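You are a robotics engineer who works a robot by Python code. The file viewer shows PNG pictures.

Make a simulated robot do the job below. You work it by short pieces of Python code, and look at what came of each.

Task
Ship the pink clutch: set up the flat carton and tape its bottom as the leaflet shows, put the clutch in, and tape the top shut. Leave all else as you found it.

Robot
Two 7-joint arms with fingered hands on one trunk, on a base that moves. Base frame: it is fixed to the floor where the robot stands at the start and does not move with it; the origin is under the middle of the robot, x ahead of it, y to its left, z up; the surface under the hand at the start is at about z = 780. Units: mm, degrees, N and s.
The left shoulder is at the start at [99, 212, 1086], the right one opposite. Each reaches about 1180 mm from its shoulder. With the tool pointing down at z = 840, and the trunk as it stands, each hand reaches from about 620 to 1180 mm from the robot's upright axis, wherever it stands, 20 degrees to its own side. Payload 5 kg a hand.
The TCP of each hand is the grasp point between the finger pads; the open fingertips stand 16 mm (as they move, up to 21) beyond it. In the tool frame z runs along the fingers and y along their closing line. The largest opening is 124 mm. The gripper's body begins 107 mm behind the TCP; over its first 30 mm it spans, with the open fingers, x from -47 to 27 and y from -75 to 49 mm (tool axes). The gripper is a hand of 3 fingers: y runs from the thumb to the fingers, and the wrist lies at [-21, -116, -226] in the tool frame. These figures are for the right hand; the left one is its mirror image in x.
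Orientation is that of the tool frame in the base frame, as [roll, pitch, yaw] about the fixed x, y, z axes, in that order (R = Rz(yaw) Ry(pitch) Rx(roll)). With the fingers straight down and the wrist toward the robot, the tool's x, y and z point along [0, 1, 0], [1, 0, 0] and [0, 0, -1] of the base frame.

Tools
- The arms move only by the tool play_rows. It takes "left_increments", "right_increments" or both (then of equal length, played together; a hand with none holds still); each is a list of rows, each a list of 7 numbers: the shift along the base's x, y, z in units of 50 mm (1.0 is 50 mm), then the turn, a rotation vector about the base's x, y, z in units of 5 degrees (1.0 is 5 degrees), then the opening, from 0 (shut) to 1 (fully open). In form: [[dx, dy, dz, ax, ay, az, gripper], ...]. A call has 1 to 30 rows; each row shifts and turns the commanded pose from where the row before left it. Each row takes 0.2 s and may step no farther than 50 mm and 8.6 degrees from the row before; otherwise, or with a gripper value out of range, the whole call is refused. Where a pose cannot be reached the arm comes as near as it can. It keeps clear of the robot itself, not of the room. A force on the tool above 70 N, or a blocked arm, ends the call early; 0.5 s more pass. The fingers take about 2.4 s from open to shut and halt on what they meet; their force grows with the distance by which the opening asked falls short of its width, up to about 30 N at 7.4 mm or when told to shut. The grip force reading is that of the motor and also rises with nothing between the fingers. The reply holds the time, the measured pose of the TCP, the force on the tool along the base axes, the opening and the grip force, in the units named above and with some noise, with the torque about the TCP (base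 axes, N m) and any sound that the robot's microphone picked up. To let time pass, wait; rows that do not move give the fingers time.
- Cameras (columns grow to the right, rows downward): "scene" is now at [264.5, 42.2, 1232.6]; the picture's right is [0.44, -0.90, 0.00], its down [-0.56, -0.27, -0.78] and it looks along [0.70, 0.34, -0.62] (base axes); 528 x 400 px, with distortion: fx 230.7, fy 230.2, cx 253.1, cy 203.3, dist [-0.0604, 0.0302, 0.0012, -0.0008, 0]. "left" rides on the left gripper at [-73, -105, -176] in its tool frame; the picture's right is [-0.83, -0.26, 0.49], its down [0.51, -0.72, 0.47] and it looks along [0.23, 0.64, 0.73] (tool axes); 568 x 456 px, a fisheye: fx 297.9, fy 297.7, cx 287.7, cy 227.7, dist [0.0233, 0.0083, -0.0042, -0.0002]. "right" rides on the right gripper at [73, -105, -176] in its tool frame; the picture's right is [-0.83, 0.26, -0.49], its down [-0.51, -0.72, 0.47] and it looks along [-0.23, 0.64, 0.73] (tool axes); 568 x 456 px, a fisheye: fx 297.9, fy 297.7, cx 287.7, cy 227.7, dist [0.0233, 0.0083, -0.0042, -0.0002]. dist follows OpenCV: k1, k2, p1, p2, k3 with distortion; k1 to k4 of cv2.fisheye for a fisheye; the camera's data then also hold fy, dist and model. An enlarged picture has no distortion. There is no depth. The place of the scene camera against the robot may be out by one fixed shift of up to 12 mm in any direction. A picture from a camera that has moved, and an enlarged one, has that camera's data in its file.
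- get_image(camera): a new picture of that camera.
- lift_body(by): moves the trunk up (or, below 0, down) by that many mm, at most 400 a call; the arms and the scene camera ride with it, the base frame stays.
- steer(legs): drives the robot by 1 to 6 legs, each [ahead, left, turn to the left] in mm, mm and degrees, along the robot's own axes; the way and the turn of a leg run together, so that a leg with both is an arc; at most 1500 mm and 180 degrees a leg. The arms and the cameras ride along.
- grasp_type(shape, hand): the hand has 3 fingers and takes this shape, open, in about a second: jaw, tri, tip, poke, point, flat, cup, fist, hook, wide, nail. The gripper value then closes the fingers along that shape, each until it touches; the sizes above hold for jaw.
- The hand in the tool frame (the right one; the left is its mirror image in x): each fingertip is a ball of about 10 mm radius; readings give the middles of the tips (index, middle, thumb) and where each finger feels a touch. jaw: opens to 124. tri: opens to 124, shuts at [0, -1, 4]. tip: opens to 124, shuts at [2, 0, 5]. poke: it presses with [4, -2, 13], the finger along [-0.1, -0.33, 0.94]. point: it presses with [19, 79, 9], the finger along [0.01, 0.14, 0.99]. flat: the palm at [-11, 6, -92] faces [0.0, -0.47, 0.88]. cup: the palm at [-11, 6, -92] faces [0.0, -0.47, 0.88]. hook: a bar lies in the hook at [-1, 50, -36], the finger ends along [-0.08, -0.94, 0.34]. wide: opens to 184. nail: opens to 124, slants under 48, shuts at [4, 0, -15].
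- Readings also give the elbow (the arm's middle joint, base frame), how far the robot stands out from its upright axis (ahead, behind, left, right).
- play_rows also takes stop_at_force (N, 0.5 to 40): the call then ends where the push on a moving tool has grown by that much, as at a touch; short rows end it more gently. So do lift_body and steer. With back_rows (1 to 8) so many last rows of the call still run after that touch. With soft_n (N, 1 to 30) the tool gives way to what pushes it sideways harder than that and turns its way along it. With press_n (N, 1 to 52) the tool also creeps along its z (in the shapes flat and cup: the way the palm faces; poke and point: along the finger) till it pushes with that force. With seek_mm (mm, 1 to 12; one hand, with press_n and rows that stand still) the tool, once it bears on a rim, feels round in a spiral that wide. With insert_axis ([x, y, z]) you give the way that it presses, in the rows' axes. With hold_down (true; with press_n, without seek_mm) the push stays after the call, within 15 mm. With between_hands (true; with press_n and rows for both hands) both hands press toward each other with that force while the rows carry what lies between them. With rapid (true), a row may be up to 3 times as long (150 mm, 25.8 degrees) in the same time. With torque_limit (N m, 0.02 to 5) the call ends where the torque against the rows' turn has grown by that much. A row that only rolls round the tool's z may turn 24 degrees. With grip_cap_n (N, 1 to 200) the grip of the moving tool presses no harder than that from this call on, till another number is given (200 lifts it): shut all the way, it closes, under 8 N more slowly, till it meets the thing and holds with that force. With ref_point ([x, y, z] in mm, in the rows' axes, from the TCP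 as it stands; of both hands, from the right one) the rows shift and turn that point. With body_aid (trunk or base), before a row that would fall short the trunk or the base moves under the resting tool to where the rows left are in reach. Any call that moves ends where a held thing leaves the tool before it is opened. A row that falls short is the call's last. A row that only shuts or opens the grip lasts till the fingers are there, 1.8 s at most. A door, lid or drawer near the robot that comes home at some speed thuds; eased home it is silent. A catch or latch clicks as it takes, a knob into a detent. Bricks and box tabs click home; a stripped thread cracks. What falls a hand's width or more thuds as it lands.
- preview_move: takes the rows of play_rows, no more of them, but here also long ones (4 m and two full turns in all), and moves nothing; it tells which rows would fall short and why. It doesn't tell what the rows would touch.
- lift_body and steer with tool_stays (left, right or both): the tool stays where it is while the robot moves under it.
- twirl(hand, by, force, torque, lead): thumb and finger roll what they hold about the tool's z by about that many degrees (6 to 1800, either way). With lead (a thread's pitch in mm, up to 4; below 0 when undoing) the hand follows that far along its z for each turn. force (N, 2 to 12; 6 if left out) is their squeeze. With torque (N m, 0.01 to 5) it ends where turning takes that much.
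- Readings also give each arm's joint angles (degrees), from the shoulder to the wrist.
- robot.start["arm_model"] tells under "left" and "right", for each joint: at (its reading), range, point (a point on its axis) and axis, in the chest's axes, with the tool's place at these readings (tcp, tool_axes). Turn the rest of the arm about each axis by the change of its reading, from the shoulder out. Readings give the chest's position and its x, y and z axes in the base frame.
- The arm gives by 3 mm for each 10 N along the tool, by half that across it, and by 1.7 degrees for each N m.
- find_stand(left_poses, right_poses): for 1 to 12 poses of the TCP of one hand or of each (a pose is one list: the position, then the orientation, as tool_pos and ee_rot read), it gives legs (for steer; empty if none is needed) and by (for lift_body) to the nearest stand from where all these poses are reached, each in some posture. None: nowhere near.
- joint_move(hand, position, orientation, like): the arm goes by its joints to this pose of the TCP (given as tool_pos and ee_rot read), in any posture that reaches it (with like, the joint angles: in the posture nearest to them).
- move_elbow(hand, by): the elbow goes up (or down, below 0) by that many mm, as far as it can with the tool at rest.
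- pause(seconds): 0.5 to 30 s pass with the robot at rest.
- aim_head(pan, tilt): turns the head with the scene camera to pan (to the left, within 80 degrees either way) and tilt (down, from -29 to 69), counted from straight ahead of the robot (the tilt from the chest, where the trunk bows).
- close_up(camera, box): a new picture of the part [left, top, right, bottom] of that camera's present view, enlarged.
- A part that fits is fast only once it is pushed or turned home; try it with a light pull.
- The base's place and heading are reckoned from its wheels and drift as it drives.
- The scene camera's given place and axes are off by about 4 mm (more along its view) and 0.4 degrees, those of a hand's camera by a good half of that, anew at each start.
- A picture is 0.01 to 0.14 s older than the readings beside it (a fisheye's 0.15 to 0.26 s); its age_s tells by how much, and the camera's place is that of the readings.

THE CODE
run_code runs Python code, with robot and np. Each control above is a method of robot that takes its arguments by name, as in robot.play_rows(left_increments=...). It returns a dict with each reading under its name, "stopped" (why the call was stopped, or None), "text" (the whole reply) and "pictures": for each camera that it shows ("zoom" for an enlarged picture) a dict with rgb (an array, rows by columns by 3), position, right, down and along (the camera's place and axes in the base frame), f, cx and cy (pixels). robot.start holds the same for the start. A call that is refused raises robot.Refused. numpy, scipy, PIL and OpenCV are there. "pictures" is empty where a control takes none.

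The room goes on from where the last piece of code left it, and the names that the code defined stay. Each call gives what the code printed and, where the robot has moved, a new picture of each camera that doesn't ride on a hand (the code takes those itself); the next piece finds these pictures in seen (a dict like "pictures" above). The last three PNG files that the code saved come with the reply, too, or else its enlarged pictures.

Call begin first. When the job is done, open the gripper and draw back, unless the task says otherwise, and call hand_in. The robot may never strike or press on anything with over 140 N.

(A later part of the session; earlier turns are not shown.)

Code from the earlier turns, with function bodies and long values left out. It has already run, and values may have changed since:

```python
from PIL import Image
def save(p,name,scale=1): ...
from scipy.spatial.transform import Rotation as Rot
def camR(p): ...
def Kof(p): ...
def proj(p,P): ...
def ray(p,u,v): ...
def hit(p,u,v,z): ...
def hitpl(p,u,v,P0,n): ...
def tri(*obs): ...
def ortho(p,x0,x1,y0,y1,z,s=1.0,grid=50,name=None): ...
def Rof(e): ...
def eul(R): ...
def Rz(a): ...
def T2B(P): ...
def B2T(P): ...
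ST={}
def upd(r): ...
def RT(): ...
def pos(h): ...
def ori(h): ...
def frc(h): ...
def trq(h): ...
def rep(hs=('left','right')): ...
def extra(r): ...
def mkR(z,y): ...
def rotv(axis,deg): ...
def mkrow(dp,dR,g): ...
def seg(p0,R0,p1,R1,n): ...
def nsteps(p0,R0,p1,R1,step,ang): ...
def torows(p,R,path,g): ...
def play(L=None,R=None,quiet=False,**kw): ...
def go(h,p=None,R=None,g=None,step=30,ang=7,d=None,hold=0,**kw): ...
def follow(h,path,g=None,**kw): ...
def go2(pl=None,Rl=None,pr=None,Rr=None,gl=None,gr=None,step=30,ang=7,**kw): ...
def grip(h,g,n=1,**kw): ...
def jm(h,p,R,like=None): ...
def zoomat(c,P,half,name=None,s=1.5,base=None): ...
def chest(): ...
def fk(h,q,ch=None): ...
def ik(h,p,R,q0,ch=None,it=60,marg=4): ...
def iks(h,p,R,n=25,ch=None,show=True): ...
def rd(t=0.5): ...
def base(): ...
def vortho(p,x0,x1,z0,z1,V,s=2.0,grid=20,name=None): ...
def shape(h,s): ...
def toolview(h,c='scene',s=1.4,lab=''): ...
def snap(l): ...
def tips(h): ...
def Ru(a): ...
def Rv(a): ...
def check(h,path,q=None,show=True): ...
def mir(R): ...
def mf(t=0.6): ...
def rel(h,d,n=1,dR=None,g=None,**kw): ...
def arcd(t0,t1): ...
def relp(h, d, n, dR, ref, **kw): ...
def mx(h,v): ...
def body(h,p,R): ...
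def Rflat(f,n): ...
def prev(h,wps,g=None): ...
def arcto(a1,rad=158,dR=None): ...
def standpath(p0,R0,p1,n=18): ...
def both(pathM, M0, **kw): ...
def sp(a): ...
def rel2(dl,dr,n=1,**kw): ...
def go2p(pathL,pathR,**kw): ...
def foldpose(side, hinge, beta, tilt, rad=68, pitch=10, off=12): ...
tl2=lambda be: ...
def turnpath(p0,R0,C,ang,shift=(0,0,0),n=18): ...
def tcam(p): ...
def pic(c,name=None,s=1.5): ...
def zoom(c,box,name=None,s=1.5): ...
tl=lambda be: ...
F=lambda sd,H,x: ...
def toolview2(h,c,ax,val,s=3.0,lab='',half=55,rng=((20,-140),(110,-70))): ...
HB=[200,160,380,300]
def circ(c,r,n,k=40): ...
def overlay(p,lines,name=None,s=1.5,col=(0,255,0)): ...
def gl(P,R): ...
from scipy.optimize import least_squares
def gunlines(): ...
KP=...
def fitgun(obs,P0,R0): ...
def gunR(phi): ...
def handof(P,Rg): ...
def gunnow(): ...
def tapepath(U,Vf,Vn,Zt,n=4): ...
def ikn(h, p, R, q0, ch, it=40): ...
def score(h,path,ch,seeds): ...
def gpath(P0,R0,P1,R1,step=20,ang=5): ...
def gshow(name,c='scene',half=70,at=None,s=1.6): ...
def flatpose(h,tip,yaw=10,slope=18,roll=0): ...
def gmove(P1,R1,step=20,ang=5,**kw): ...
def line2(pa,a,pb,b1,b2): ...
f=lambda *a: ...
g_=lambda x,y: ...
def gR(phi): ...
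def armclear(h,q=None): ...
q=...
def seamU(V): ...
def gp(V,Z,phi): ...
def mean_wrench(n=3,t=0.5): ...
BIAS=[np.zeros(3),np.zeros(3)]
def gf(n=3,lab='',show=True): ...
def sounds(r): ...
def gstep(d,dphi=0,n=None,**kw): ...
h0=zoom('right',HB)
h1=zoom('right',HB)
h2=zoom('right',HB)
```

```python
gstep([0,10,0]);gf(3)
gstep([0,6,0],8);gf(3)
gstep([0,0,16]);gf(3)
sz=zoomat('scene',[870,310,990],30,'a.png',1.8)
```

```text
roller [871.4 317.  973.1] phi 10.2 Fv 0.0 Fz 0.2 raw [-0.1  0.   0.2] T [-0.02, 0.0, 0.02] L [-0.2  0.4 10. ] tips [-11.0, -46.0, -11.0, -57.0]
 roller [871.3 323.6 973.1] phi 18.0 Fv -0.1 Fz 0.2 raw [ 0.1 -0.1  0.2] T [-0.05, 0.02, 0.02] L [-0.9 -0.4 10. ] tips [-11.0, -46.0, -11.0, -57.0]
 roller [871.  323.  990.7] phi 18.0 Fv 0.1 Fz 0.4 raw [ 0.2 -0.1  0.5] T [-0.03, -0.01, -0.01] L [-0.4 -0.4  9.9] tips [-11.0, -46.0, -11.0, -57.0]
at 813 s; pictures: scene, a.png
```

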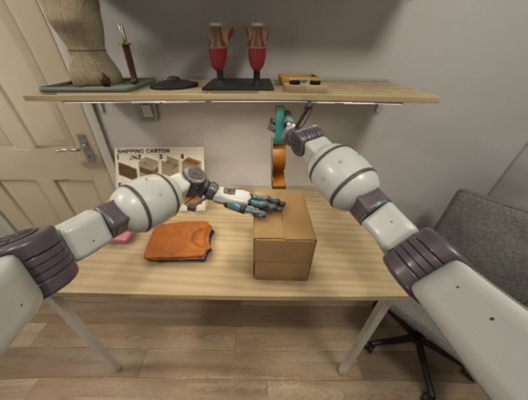

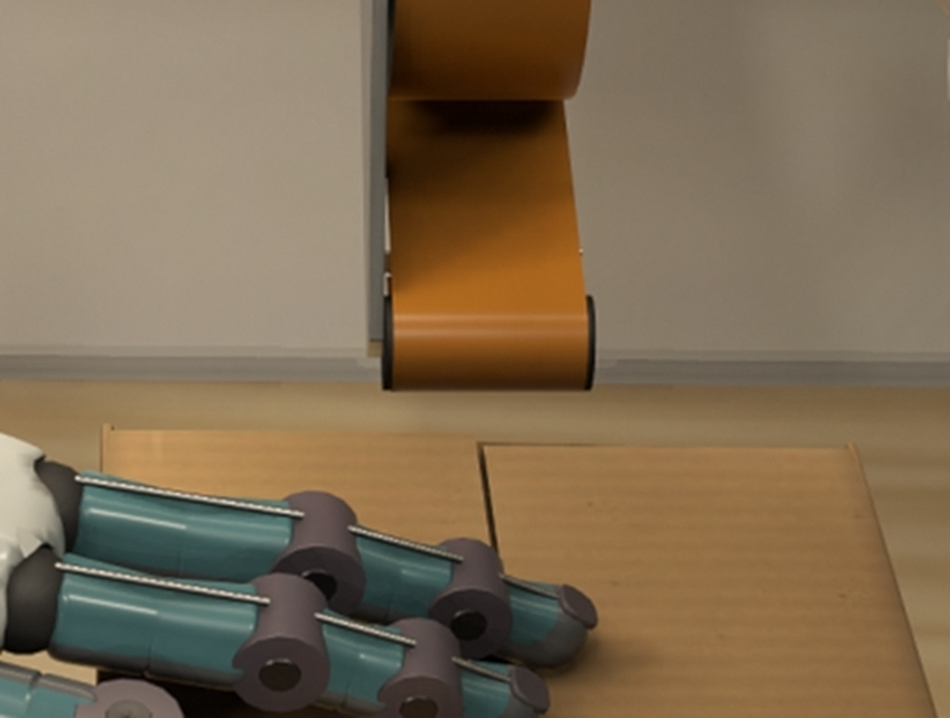

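```python
cp,cR=chest();print(base())
qq=ST['right_joint angles']
for V in(-646,-560,-500,-450,-400):
    ch=(np.array([cp[0],V+43,cp[2]]),cR);out=[]
    for ph in(10,30,50,65,80,95):
        q,e,m,pts=ikn('right',*gp(322,925,ph),qq if ph==10 else q,ch);out.append((ph,round(e),round(m),round(q[3])))
    q=qq;o2=[]
    for a in [(306,986,12),(160,986,5),(55,986,-55),(36,920,-55),(20,900,-10)]:
        q,e,m,pts=ikn('right',*gp(*a),q,ch);o2.append((round(e),round(m)))
    print(V,out,o2)
for ph in(50,65,80): print(ph,body('right',*gp(322,925,ph)),(np.array([870,322,925])+gR(ph)@KP['butt']).round())
```

```text
[ 768.8 -645.9   89.7]
-646 [(10, 0, 33, 66), (30, 0, 29, 44), (50, 60, 15, 17), (65, 130, 15, 17), (80, 181, 15, 17), (95, 219, 15, 17)] [(0, 32), (0, 29), (0, 23), (0, 27), (0, 19)]
-560 [(10, 0, 32, 85), (30, 0, 29, 70), (50, 0, 28, 46), (65, 14, 15, 17), (80, 76, 15, 17), (95, 124, 15, 17)] [(0, 31), (0, 27), (0, 13), (0, 18), (0, 9)]
-500 [(10, 0, 32, 96), (30, 0, 29, 83), (50, 0, 29, 65), (65, 0, 28, 47), (80, 5, 12, 14), (95, 59, 15, 17)] [(0, 31), (0, 18), (0, 7), (0, 13), (0, 2)]
-450 [(10, 0, 31, 104), (30, 0, 29, 93), (50, 0, 29, 77), (65, 0, 30, 63), (80, 0, 29, 45), (95, 3, 4, 6)] [(0, 31), (0, 11), (0, 3), (0, 10), (44, 0)]
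-400 [(10, 0, 31, 112), (30, 0, 29, 101), (50, 0, 29, 87), (65, 0, 31, 75), (80, 0, 32, 61), (95, 0, 30, 45)] [(0, 28), (0, 5), (6, 0), (0, 7), (115, 0)]
50 {'cam': array([ 940.,  464., 1185.]), 'wrist': array([ 941.,  364., 1147.]), 'heel': array([ 900.,  427., 1131.]), 'thumbbase': array([ 848.,  499., 1083.]), 'knuckle': array([ 908.,  514., 1017.])} [ 879.  567. 1086.]
65 {'cam': array([ 942.,  526., 1138.]), 'wrist': array([ 943.,  420., 1128.]), 'heel': array([ 901.,  477., 1096.]), 'thumbbase': array([ 849.,  534., 1032.]), 'knuckle': array([908., 531., 964.])} [ 880.  601. 1017.]
80 {'cam': array([ 943.,  574., 1078.]), 'wrist': array([ 944.,  469., 1095.]), 'heel': array([ 903.,  516., 1050.]), 'thumbbase': array([850., 554., 974.]), 'knuckle': array([908., 534., 908.])} [880. 615. 942.]
at 813 s; pictures: none, as the robot has not moved
```

```python
gstep([0,18,-35],4)
go('left',d=[0,0,50],step=6,quiet=True)
r=upd(robot.steer(legs=[[170,0,0]],tool_stays='both'));sounds(r);print(base());rep();print(gunnow()[0],armclear('right'))
S=pic('scene');bz=zoomat('scene',[862,180,960],75,'b.png',1.8,S);ortho(bz,740,990,10,340,972,2.6,20,'a.png')
print('wall',hit(S,200,213,780),hit(S,330,213,780))
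```

```text
[ 766.2 -473.9   89.6]
t 821.9 stopped: None
  left p [765.9 200.4 950.8] z [0.36, -0.01, -0.93] y [0.93, -0.0, 0.36] F [-0.8  0.3  0.2] T [0.01, 0.0, -0.01] gap 0.2 gf 0.0 q [94, 46, -82, 99, 123, -44, -59]
  right p [ 815.5  496.6 1152. ] z [-0.81, 0.57, 0.1] y [0.46, 0.73, -0.5] F [ 0.  -0.8 -4.3] T [0.24, 0.25, 0.04] gap 5.4 gf 29.8 q [73, 26, -39, 91, 26, -41, 141]
[873.9 341.8 953.6] 71
wall [529.7 596.6 780. ] [1140.5  591.7  780. ]
at 822 s; pictures: scene, b.png, a.png
```

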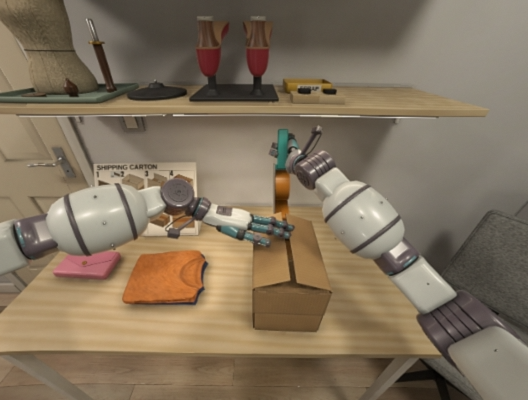

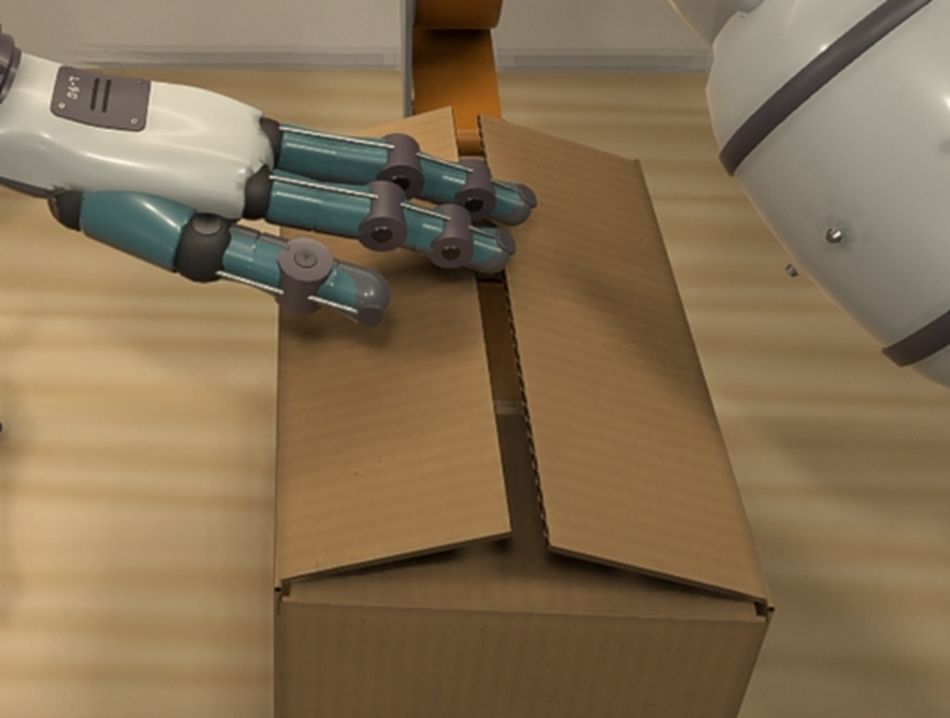

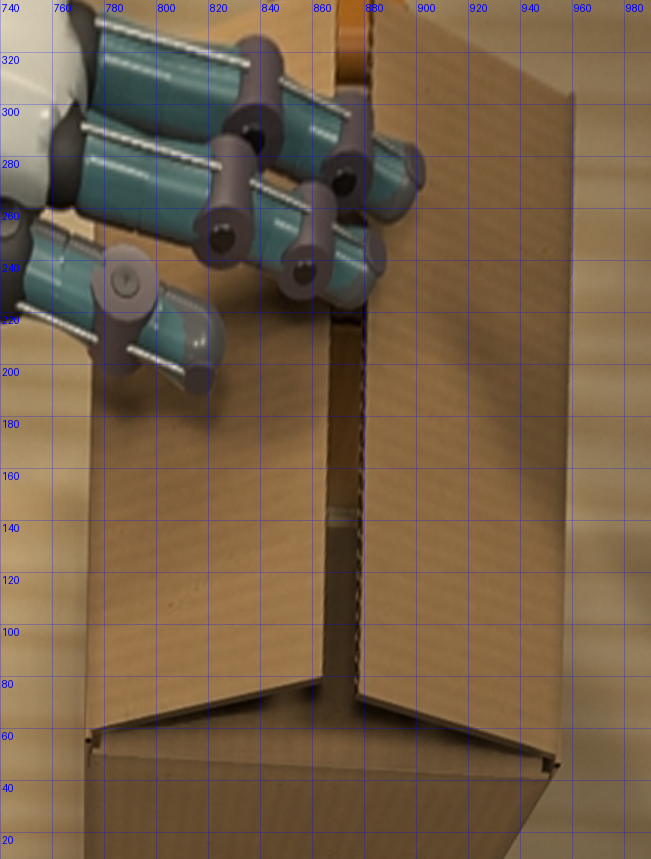

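```python
print('desk back edge',hit(bz,200/1.8,66/1.8,780),hit(bz,650/1.8,70/1.8,780))
print(ST['right_fingertips'],ST['right_finger_gap'])
h3=zoom('right',HB);Image.fromarray(np.hstack([h2['rgb'],h3['rgb']])).save('b.png')
sz=gshow('a.png',half=65,at=[870,370,1080],s=1.8)
```

```text
desk back edge [716.5 655.3 780. ] [1071.9  647.1  780. ]
[[9.2, -11.0, -46.1], [-14.3, -10.6, -56.8], [63.1, 59.8, -52.2]] 5.4
at 822 s; pictures: b.png, a.png
```

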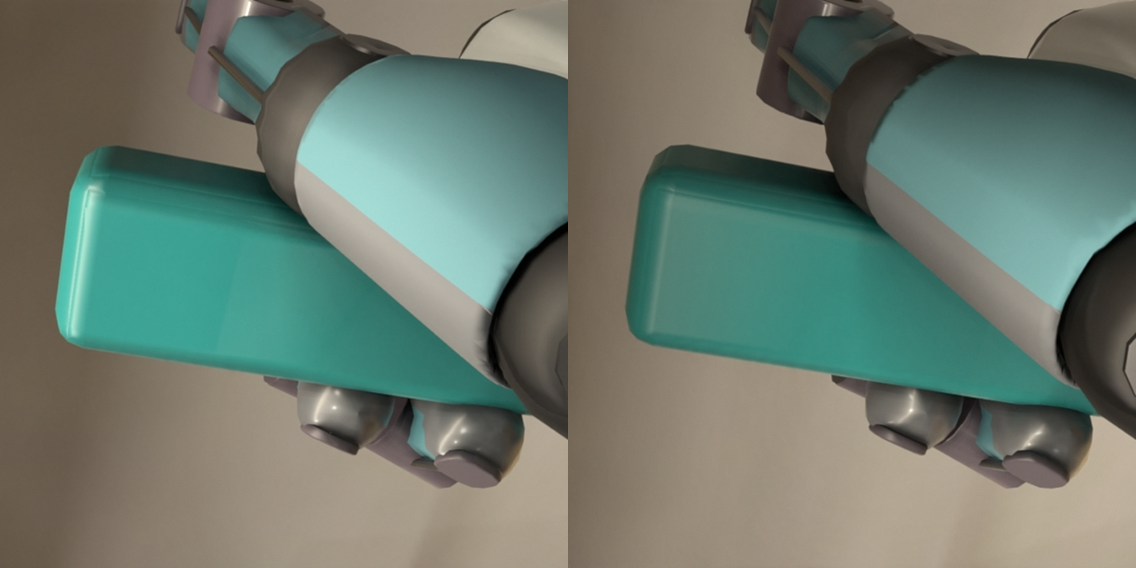

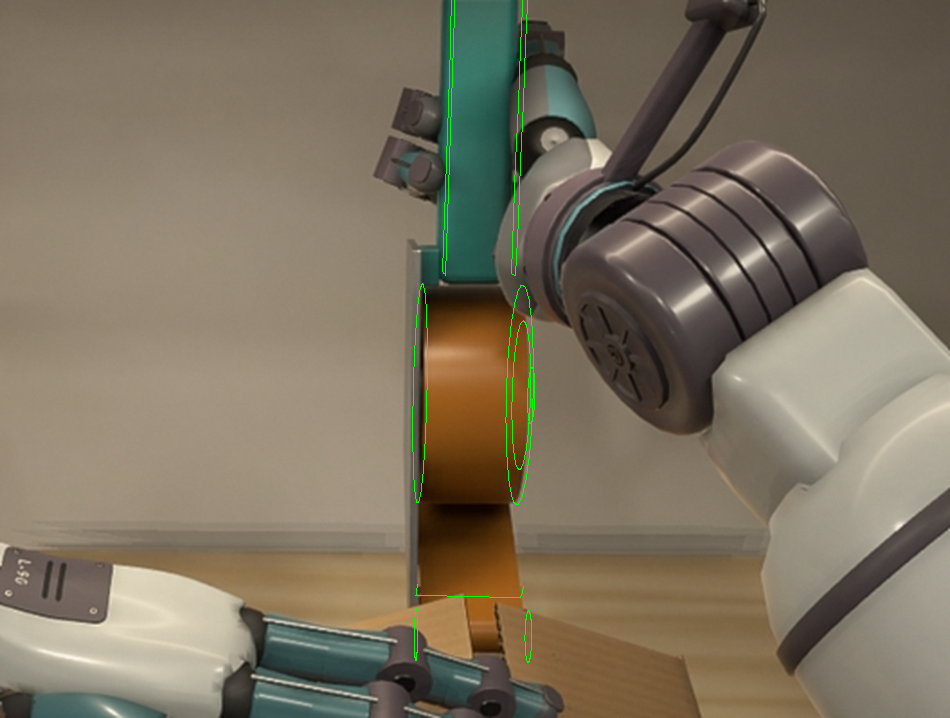

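```python
SF=np.array([870,310.]);SN=np.array([864,50.])
go('left',*flatpose('left',[876,212,1000],yaw=0,slope=19),step=8,quiet=True)
go('left',d=[0,0,-33],step=3,stop_at_force=12,quiet=True);print(mf(),tips('left'))
gmove([871,335,925],gR(50),step=10,ang=3,quiet=True);rep('right');print(armclear('right'))
x,Fr,Tr=gf(6,'free');BIAS[1]=BIAS[1]+Tr
for i in range(14):
    gstep([0,-2.5,0]);x,Fr,Tr=gf(2)
    if x[0]>3.2: break
h4=zoom('right',HB);Image.fromarray(np.hstack([h3['rgb'],h4['rgb']])).save('b.png')
```

```text
(array([ 0.7, -0.2, 10.9]), array([-0.3,  0. , -4.3])) [[861.3 181.1 981.9]
 [876.7 213.6 981.6]
 [807.  146.9 986.7]]
t 828.8 stopped: None
  right p [ 813.2  563.5 1030.6] z [-0.82, 0.55, -0.16] y [0.44, 0.42, -0.8] F [-0.1 -0.4 -3.8] T [0.4, 0.28, 0.0] gap 5.4 gf 30.0 q [81, 20, -43, 68, 48, -53, 132]
65
free roller [870.5 335.1 924.9] phi 49.7 Fv 0.1 Fz 0.3 raw [-0.2  0.2  0.1] T [-0.05, -0.0, 0.02] L [ 0.6  0.1 12.5] tips [-11.0, -46.0, -11.0, -57.0]
 roller [870.8 333.6 923.3] phi 49.7 Fv 0.1 Fz 0.1 raw [0.2 0.1 0.3] T [-0.01, 0.0, -0.04] L [ 1.1  0.7 12.4] tips [-11.0, -46.0, -11.0, -57.0]
 roller [871.7 330.4 924.6] phi 49.7 Fv -0.5 Fz -0.0 raw [-0.  -0.4 -0.1] T [-0.04, -0.0, -0.0] L [ 0.2  0.3 13.1] tips [-11.0, -46.0, -11.0, -57.0]
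 roller [871.  329.4 923.7] phi 49.7 Fv 0.4 Fz 0.2 raw [-0.2  0.5 -0.2] T [-0.02, 0.02, -0.01] L [ 0.9 -0.5 12.5] tips [-11.0, -46.0, -11.0, -57.0]
 roller [870.9 326.1 924.6] phi 49.7 Fv 0.5 Fz 0.3 raw [-0.2  0.4  0.5] T [-0.0, 0.02, -0.02] L [ 0.1 -0.6 12.6] tips [-11.0, -46.0, -11.0, -57.0]
 roller [868.5 323.4 922.8] phi 49.8 Fv 0.2 Fz 0.2 raw [-0.4 -0.1  0.9] T [-0.01, 0.0, 0.01] L [ 1.3  0.1 12.6] tips [-11.0, -46.0, -11.0, -57.0]
 roller [871.2 321.4 923.7] phi 49.9 Fv 0.1 Fz 0.2 raw [0.5 0.  0.5] T [-0.03, 0.0, -0.01] L [ 0.5  0.4 12.9] tips [-11.0, -46.0, -11.0, -57.0]
 roller [871.3 318.5 925.5] phi 49.9 Fv 0.4 Fz 0.3 raw [-0.   0.4  0.3] T [-0.03, -0.0, -0.02] L [ 0.4  0.2 12.8] tips [-11.0, -46.0, -11.0, -57.0]
 roller [871.  317.3 923.9] phi 49.7 Fv 1.1 Fz -0.2 raw [ 0.1  1.1 -0.2] T [0.16, -0.0, 0.04] L [ 0.8 -0.4 12.9] tips [-11.0, -46.0, -11.0, -56.0]
 roller [871.7 315.3 921.9] phi 49.4 Fv 3.2 Fz 0.5 raw [0.5 3.1 0.9] T [0.25, -0.02, 0.14] L [-0.1 -0.3 11.9] tips [-11.0, -46.0, -11.0, -56.0]
at 847 s; pictures: scene, b.png
```

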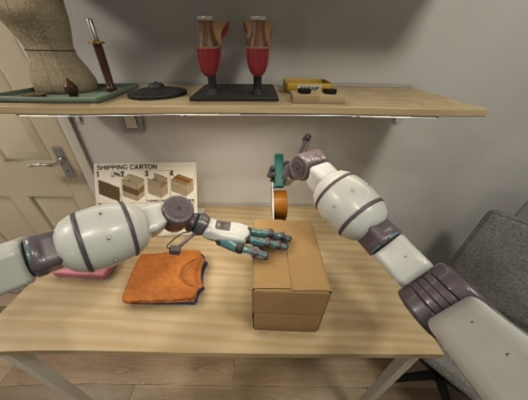

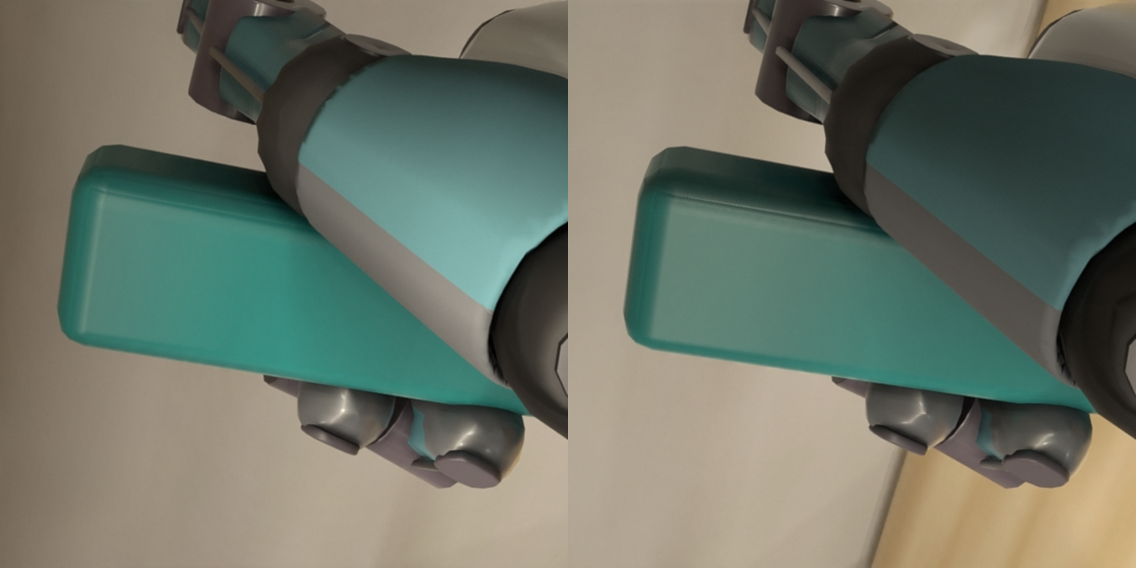

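```python
gstep([0,-1.5,0]);gf(3)
for i in range(3):
    gstep([0,0,3]);x,Fr,Tr=gf(4)
h5=zoom('right',HB);Image.fromarray(np.hstack([h4['rgb'],h5['rgb']])).save('b.png')
```

```text
roller [873.4 314.5 922.7] phi 49.2 Fv 3.0 Fz 0.0 raw [0.4 3.  0.1] T [0.31, -0.02, 0.12] L [ 0.  -0.3 13.4] tips [-11.0, -46.0, -11.0, -56.0]
 roller [871.8 313.7 925.7] phi 49.2 Fv 2.9 Fz -0.0 raw [-0.2  2.7  0.4] T [0.34, 0.02, 0.14] L [ 1.1 -0.3 12.2] tips [-13.0, -47.0, -11.0, -56.0]
 roller [874.  313.2 928.1] phi 49.3 Fv 2.7 Fz -0.1 raw [ 0.3  2.7 -0. ] T [0.3, 0.0, 0.13] L [ 0.4 -0.2 13.3] tips [-13.0, -47.0, -11.0, -56.0]
 roller [870.4 312.1 931.8] phi 49.4 Fv 2.4 Fz -0.0 raw [-0.   2.3  0.2] T [0.27, 0.01, 0.14] L [-0.1 -0.2 11.1] tips [-13.0, -47.0, -11.0, -56.0]
at 857 s; pictures: scene, b.png
```

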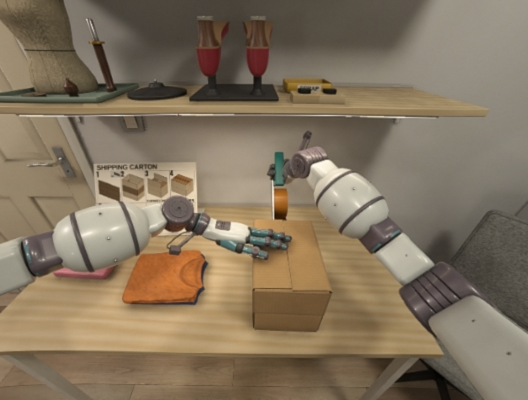

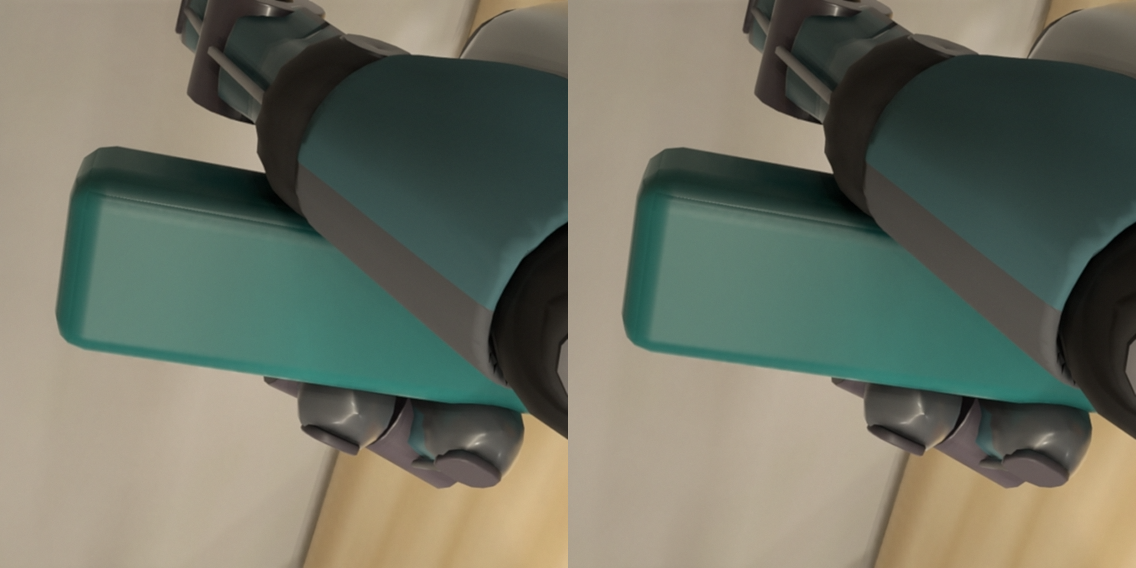

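```python
gstep([0,12,0]);gstep([0,0,-8])
P,R=gunnow();gmove([871,324,924],gR(74),step=10,ang=2.5,quiet=True);rep('right');print(armclear('right'))
x,Fr,Tr=gf(6,'free');BIAS[1]=BIAS[1]+Tr
for i in range(14):
    gstep([0,-2,0]);x,Fr,Tr=gf(2)
    if x[0]>5.2: break
h6=zoom('right',HB);Image.fromarray(np.hstack([h5['rgb'],h6['rgb']])).save('b.png')
sz=gshow('a.png',half=60,at=[870,250,950],s=1.8)
```

```text
t 861.2 stopped: None
  right p [815.9 576.5 928.7] z [-0.82, 0.45, -0.36] y [0.43, 0.05, -0.9] F [-0.5 -0.5 -4.4] T [0.51, 0.23, -0.02] gap 5.3 gf 29.8 q [88, 12, -43, 44, 60, -66, 125]
49
free roller [869.5 324.9 925.3] phi 73.6 Fv 0.1 Fz 0.1 raw [-0.1  0.1  0.1] T [-0.02, 0.01, -0.01] L [ 0.3 -0.2 12.6] tips [-13.0, -47.0, -11.0, -56.0]
 roller [871.5 322.7 925. ] phi 73.6 Fv -0.5 Fz 0.1 raw [-0.3 -0.5  0.6] T [-0.01, -0.01, -0.01] L [ 0.4 -0.2 13. ] tips [-13.0, -47.0, -11.0, -56.0]
 roller [870.9 319.2 924.1] phi 73.6 Fv 3.4 Fz 0.1 raw [0.2 3.3 0.6] T [0.0, -0.05, 0.12] L [ 0.1  0.  13.3] tips [-13.0, -47.0, -11.0, -56.0]
 roller [870.8 320.  923.9] phi 73.5 Fv 7.0 Fz 0.2 raw [0.4 7.  1.1] T [0.02, -0.03, 0.27] L [ 0.6 -0.6 12.9] tips [-13.0, -47.0, -11.0, -56.0]
at 869 s; pictures: scene, b.png, a.png
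```

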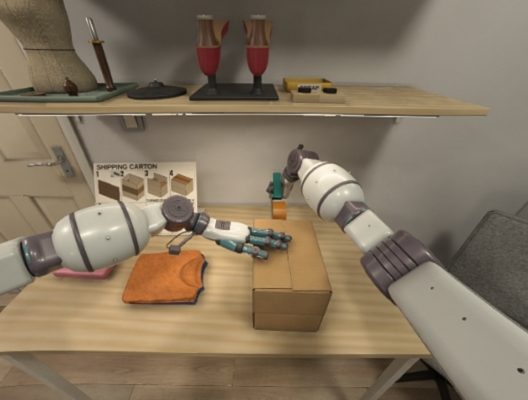

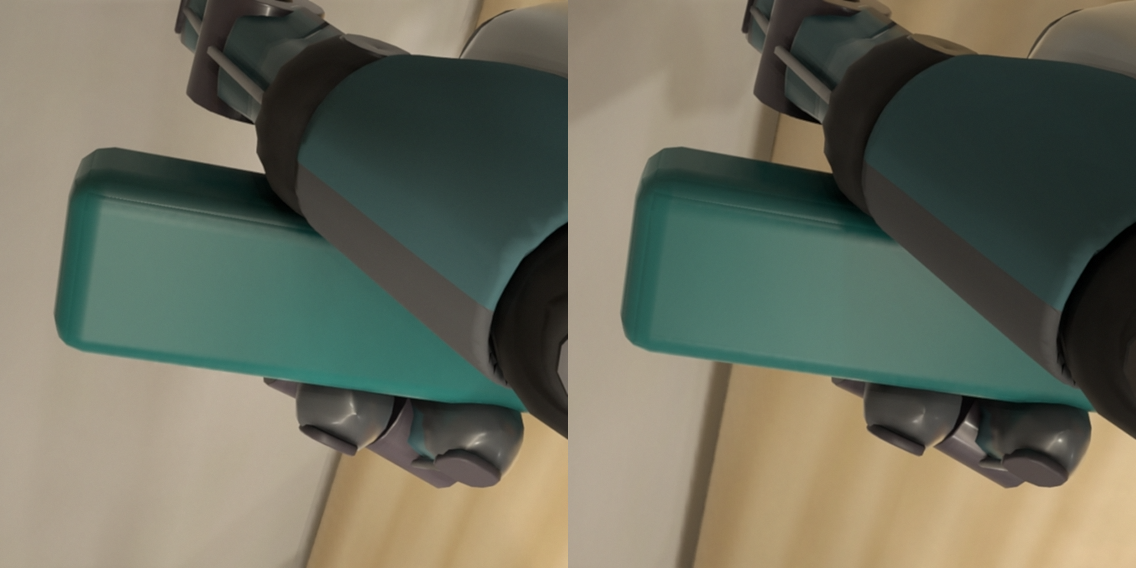

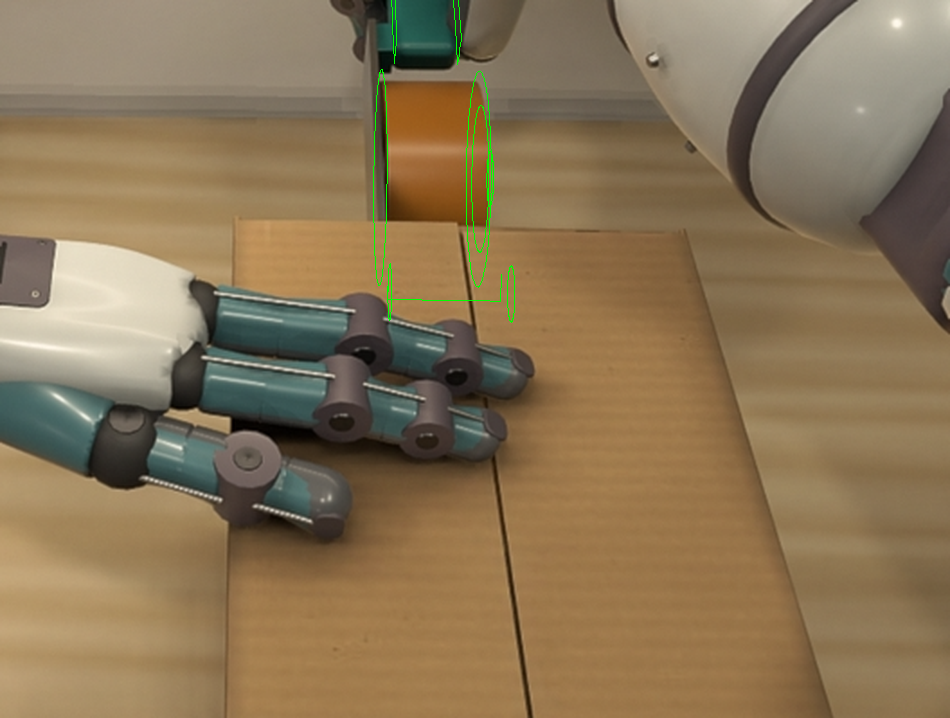

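```python
for i in range(4):
    gstep([0,0,3]);x,Fr,Tr=gf(4)
h7=zoom('right',HB);Image.fromarray(np.hstack([h6['rgb'],h7['rgb']])).save('b.png')
```

```text
roller [872.1 319.7 926.3] phi 73.3 Fv 4.4 Fz -0.1 raw [-0.2  4.4  0.4] T [0.08, -0.02, 0.25] L [ 0.6  0.1 13.4] tips [-13.0, -47.0, -11.0, -56.0]
 roller [871.6 320.1 928.5] phi 73.2 Fv 4.1 Fz -0.7 raw [ 0.5  4.1 -0.2] T [0.21, 0.02, 0.22] L [ 0.3 -0.5 13.2] tips [-13.0, -47.0, -11.0, -56.0]
 roller [871.7 319.2 931.1] phi 73.2 Fv 4.5 Fz -0.8 raw [ 0.   4.5 -0.3] T [0.24, 0.02, 0.24] L [ 0.3 -0.7 13.2] tips [-13.0, -47.0, -11.0, -56.0]
 roller [872.9 318.4 934.6] phi 73.7 Fv 3.6 Fz -0.4 raw [0.4 3.6 0.6] T [0.16, 0.0, 0.23] L [ 0.2  0.1 13.2] tips [-13.0, -47.0, -11.0, -56.0]
at 880 s; pictures: scene, b.png
```

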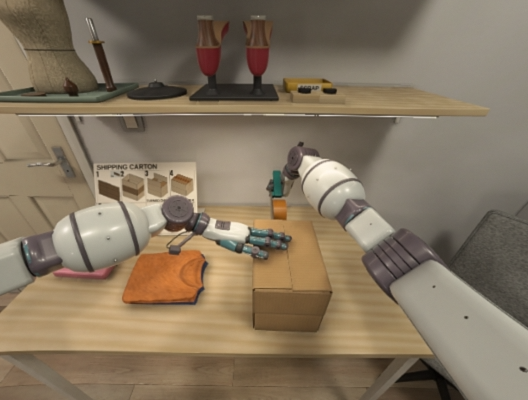

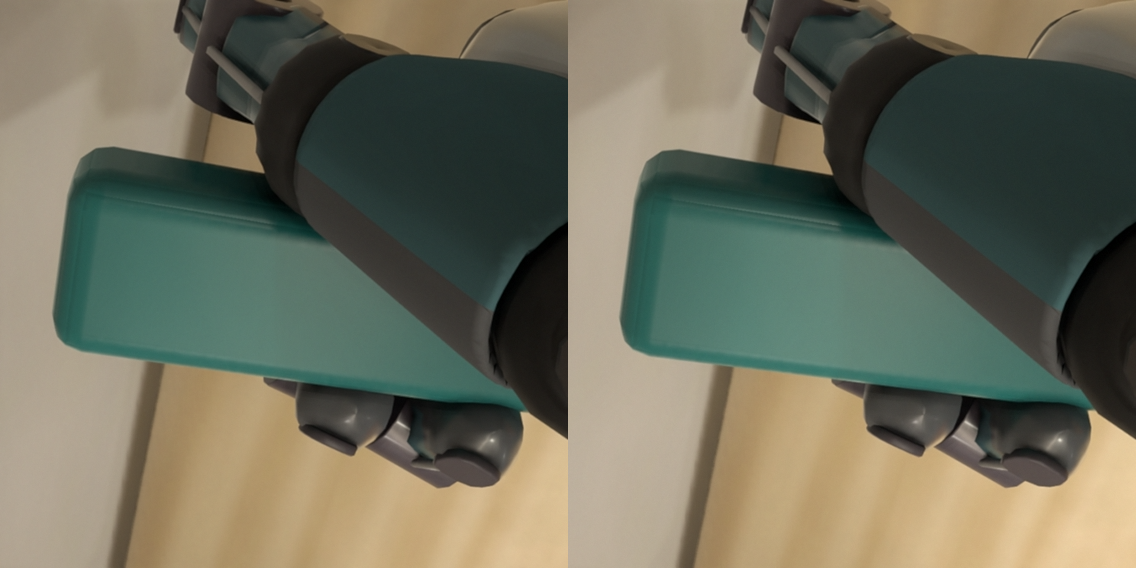

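```python
for i in range(4):
    gstep([0,2.5,0]);x,Fr,Tr=gf(4)
```

```text
roller [870.6 319.6 936.5] phi 73.9 Fv 0.1 Fz 0.0 raw [0.  0.1 0.4] T [0.01, -0.0, 0.04] L [ 0.9 -0.2 13.2] tips [-13.0, -47.0, -11.0, -56.0]
 roller [871.5 321.8 937.3] phi 73.9 Fv -0.1 Fz -0.0 raw [ 0.  -0.1 -0. ] T [0.01, -0.0, -0.0] L [ 0.5  0.1 12.8] tips [-13.0, -47.0, -11.0, -56.0]
 roller [870.8 324.3 936.5] phi 74.0 Fv -0.1 Fz 0.0 raw [-0.1 -0.1  0.2] T [0.0, -0.01, -0.02] L [ 0.1 -0.2 11.9] tips [-13.0, -47.0, -11.0, -56.0]
 roller [870.1 327.8 936. ] phi 74.0 Fv -0.0 Fz 0.0 raw [-0.5 -0.   0.1] T [-0.01, -0.0, 0.0] L [ 0.6 -0.3 13.2] tips [-13.0, -47.0, -11.0, -56.0]
at 891 s; pictures: scene
```

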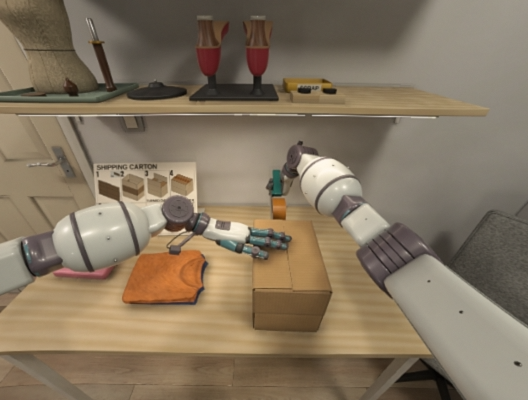

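```python
go('left',d=[0,0,50],step=6,quiet=True);go('left',d=[-110,0,30],quiet=True)
shape('left','jaw');grip('left',0,2,quiet=True)
RLv=Rz(12)@mkR([0.55,0,-0.83],[1,0,0]);pLv=np.array([780,455,935.])
print(body('left',pLv,RLv));prev('left',[([740,330,1060],RLv),(pLv+[-10,0,60],RLv),(pLv,RLv)])
```

```text
{'cam': array([ 614.,  345., 1024.]), 'wrist': array([ 559.,  429., 1059.]), 'heel': array([ 619.,  421., 1012.]), 'thumbbase': array([705., 434., 962.]), 'knuckle': array([ 757.,  450., 1034.])}
every row is in reach
left fingertips at the last pose, as now bent (base frame): [[1383.0, 235.0, 966.0], [1335.0, 262.0, 934.0], [1319.0, 249.0, 926.0]]
at 902 s; pictures: scene
```

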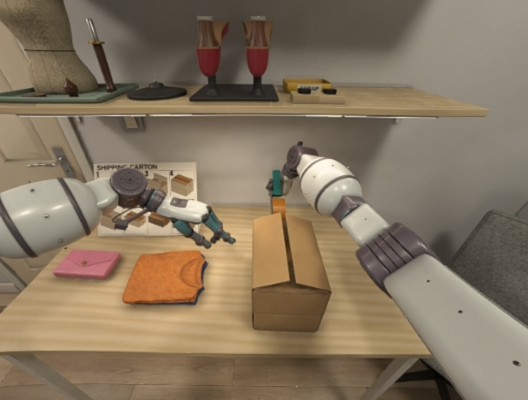

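```python
print(ST['left_fingertips'],ST['left_shape'],ST['left_finger_gap'],ST['left_grip_force'],tips('left'))
r=grip('left',1,3);print(ST['left_fingertips'])
r=grip('left',0,3);print(ST['left_fingertips']);rep('left')
```

```text
[[-8.2, 65.1, 5.2], [14.5, 6.3, 5.4], [0.5, -14.7, 3.6]] jaw 33.9 0.0 [[715.4 189.3 997.8]
 [660.6 212.  976.6]
 [640.3 198.  970.8]]
   >> left_mean force: [0.1, -0.01, -0.05]
   >> right_mean force: [-0.01, -0.05, -4.15]
   >> right_touch: [[10.9, -10.1, -52.1], [-11.8, -7.6, -60.8], [31.1, -5.4, -81.0]]
   >> left joints allow a turn about the tool's z of: [140.0, -40.0]
[[-9.7, 71.6, 4.3], [16.4, 70.7, 4.9], [-0.3, -71.8, 2.2]]
   >> left_mean force: [0.02, 0.08, -0.07]
   >> right_mean force: [-0.12, 0.08, -4.14]
   >> right_touch: [[11.0, -10.2, -51.8], [-12.3, -6.7, -61.2], [30.3, -5.0, -80.9]]
   >> left joints allow a turn about the tool's z of: [140.0, -40.0]
[[-8.5, 4.7, 4.1], [16.2, 1.1, 3.2], [1.2, -6.9, 3.1]]
t 914.5 stopped: None
  left p [652.8 197.5 979.4] z [0.36, -0.0, -0.93] y [0.93, -0.0, 0.36] F [0.5 0.1 0.3] T [-0.02, 0.02, -0.02] gap 0.0 gf 20.6 q [93, 56, -77, 100, 128, -53, -66]
at 915 s; pictures: scene
```

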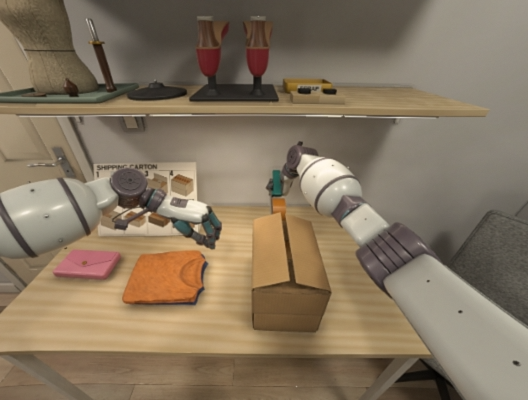

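```python
go('left',[720,300,1060],RLv,quiet=True);go('left',pLv+[-10,0,70],RLv,quiet=True,step=20);go('left',pLv,RLv,step=12,stop_at_force=4,quiet=True);rd(0.6);rep('left')
EL=pic('left','a.png');lz=zoomat('left',[860,330,925],55,'b.png',1.7,EL);lz2=gshow('c.png','left',half=110,at=[860,380,925])
```

```text
t 922.5 stopped: None
  left p [780.8 457.3 936.1] z [0.54, 0.12, -0.83] y [0.82, 0.17, 0.55] F [ 0.7 -0.6  0. ] T [0.02, -0.0, 0.03] gap 0.0 gf 20.0 q [91, 22, -69, 49, 136, -54, -82]
at 922 s; pictures: scene, a.png, b.png, c.png
```

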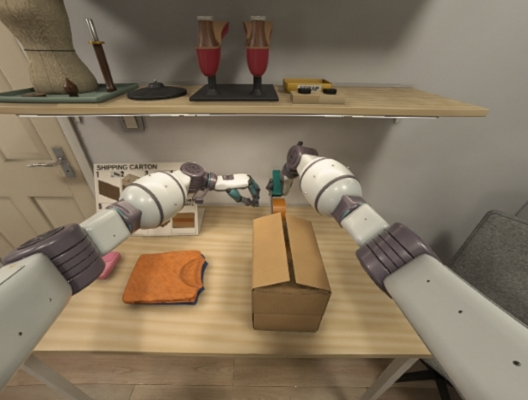

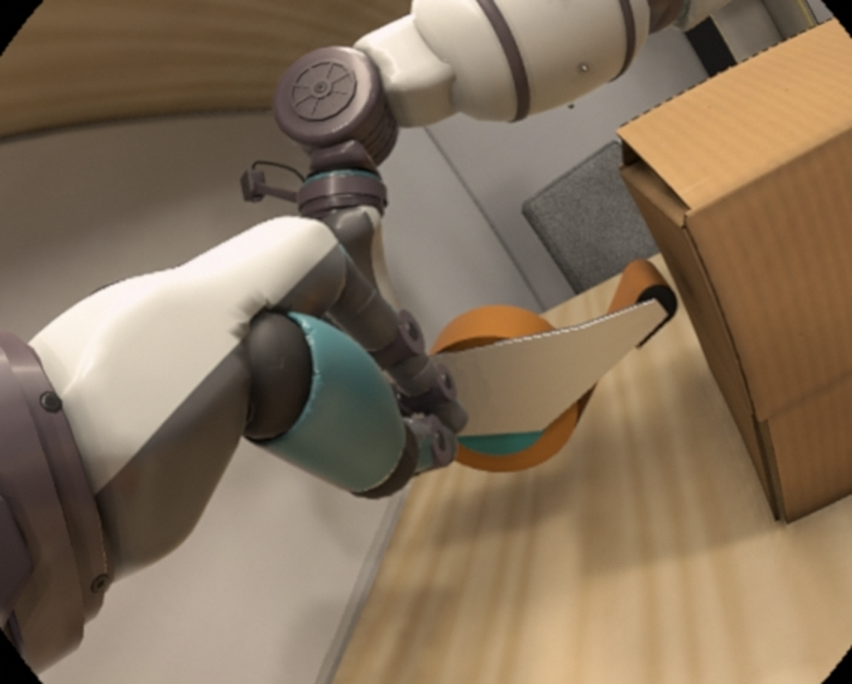

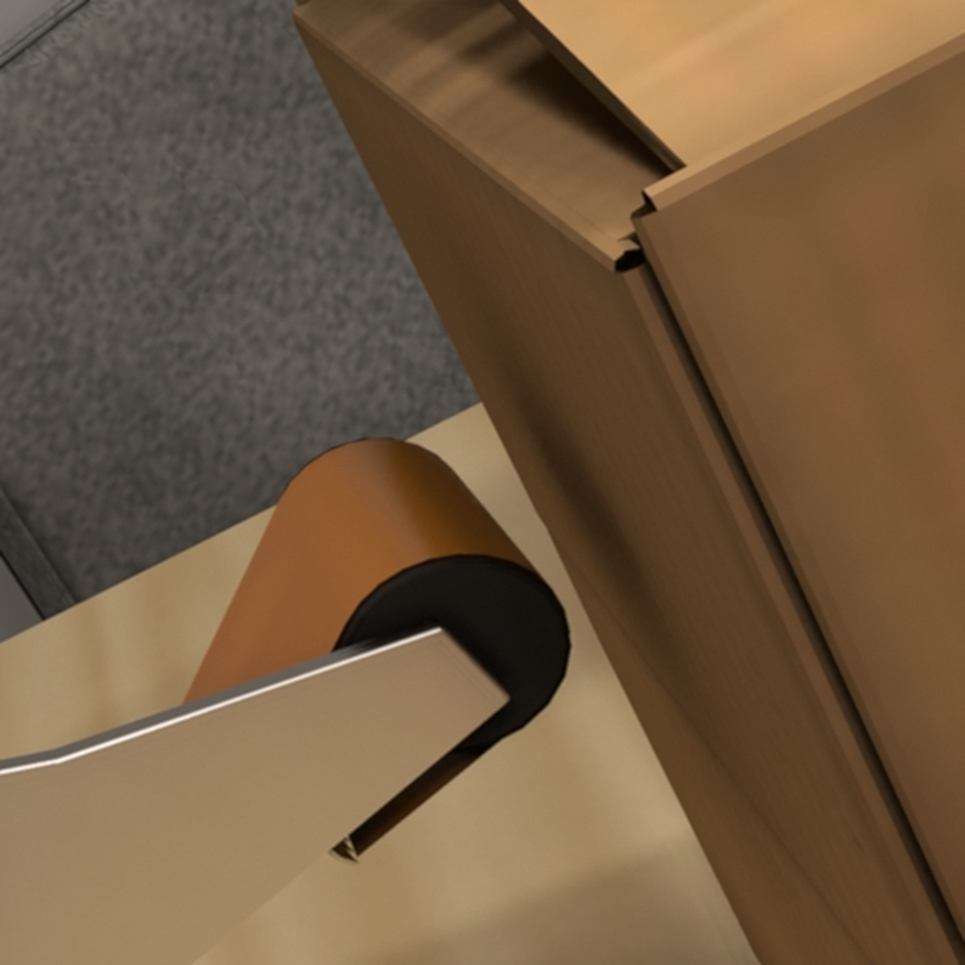

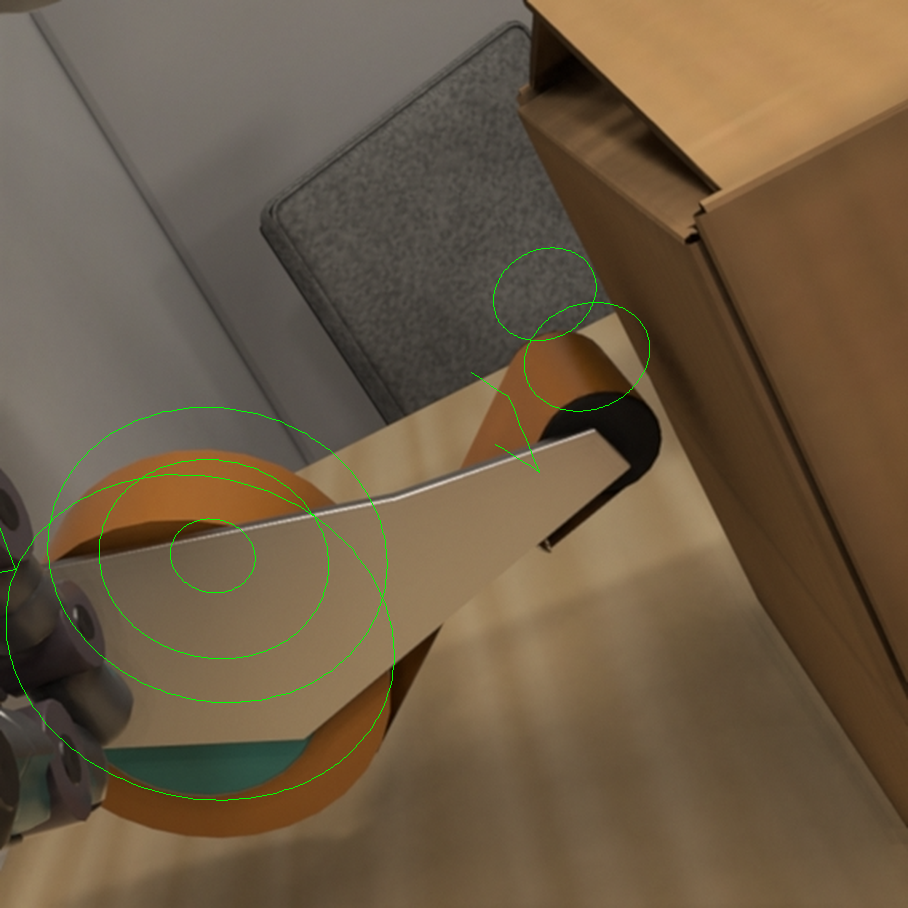

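```python
sz=zoomat('scene',[870,450,930],40,'a.png',1.8);hz=zoom('right',HB)
obs=[(lz,'rbot',452/1.7,655/1.7),(lz,'bbot',355/1.7,858/1.7),(lz2,'rollb',205/1.6,675/1.6),(hz,'bt',72,178),(hz,'bb',50,342)]
P0,R0=gunnow()
def fitgun2(obs,P0,R0,w=0.15):
    # weak prior: the handle stays at the fist
    c=np.array([-34.5,-215,0]);C0=P0+R0@c
    def f(x):
        R=Rot.from_rotvec(x[3:]).as_matrix()@R0;P=C0+x[:3]-R@c;e=list(x[:3]*w*4)+list(np.degrees(x[3:])*w)
        for p,k,u,v in obs:
            X=P+R@(KP[k] if isinstance(k,str) else np.array(k,float));d=ray(p,u,v);w_=X-p['position'];e+=list(w_-d*(w_@d))
        return np.array(e)
    o=least_squares(f,np.zeros(6));print('resid',np.linalg.norm(o.fun[6:].reshape(-1,3),axis=1),'shift',o.x[:3],'turn',np.degrees(o.x[3:]))
    R=Rot.from_rotvec(o.x[3:]).as_matrix()@R0
    return C0+o.x[:3]-R@c,R
P,R=fitgun2(obs,P0,R0);print(P,P-P0)
overlay(sz,gl(P,R),'a.png',1.8);overlay(lz2,gl(P,R),'b.png',1.5);
```

```text
resid [1.2 1.8 2.7 1.3 1.7] shift [ 1.2  1.3 -1.5] turn [ 3.7 -8.7 -2. ]
[868.3 333.4 918.7] [ -1.3   3.8 -16.6]
at 922 s; pictures: a.png, b.png
```

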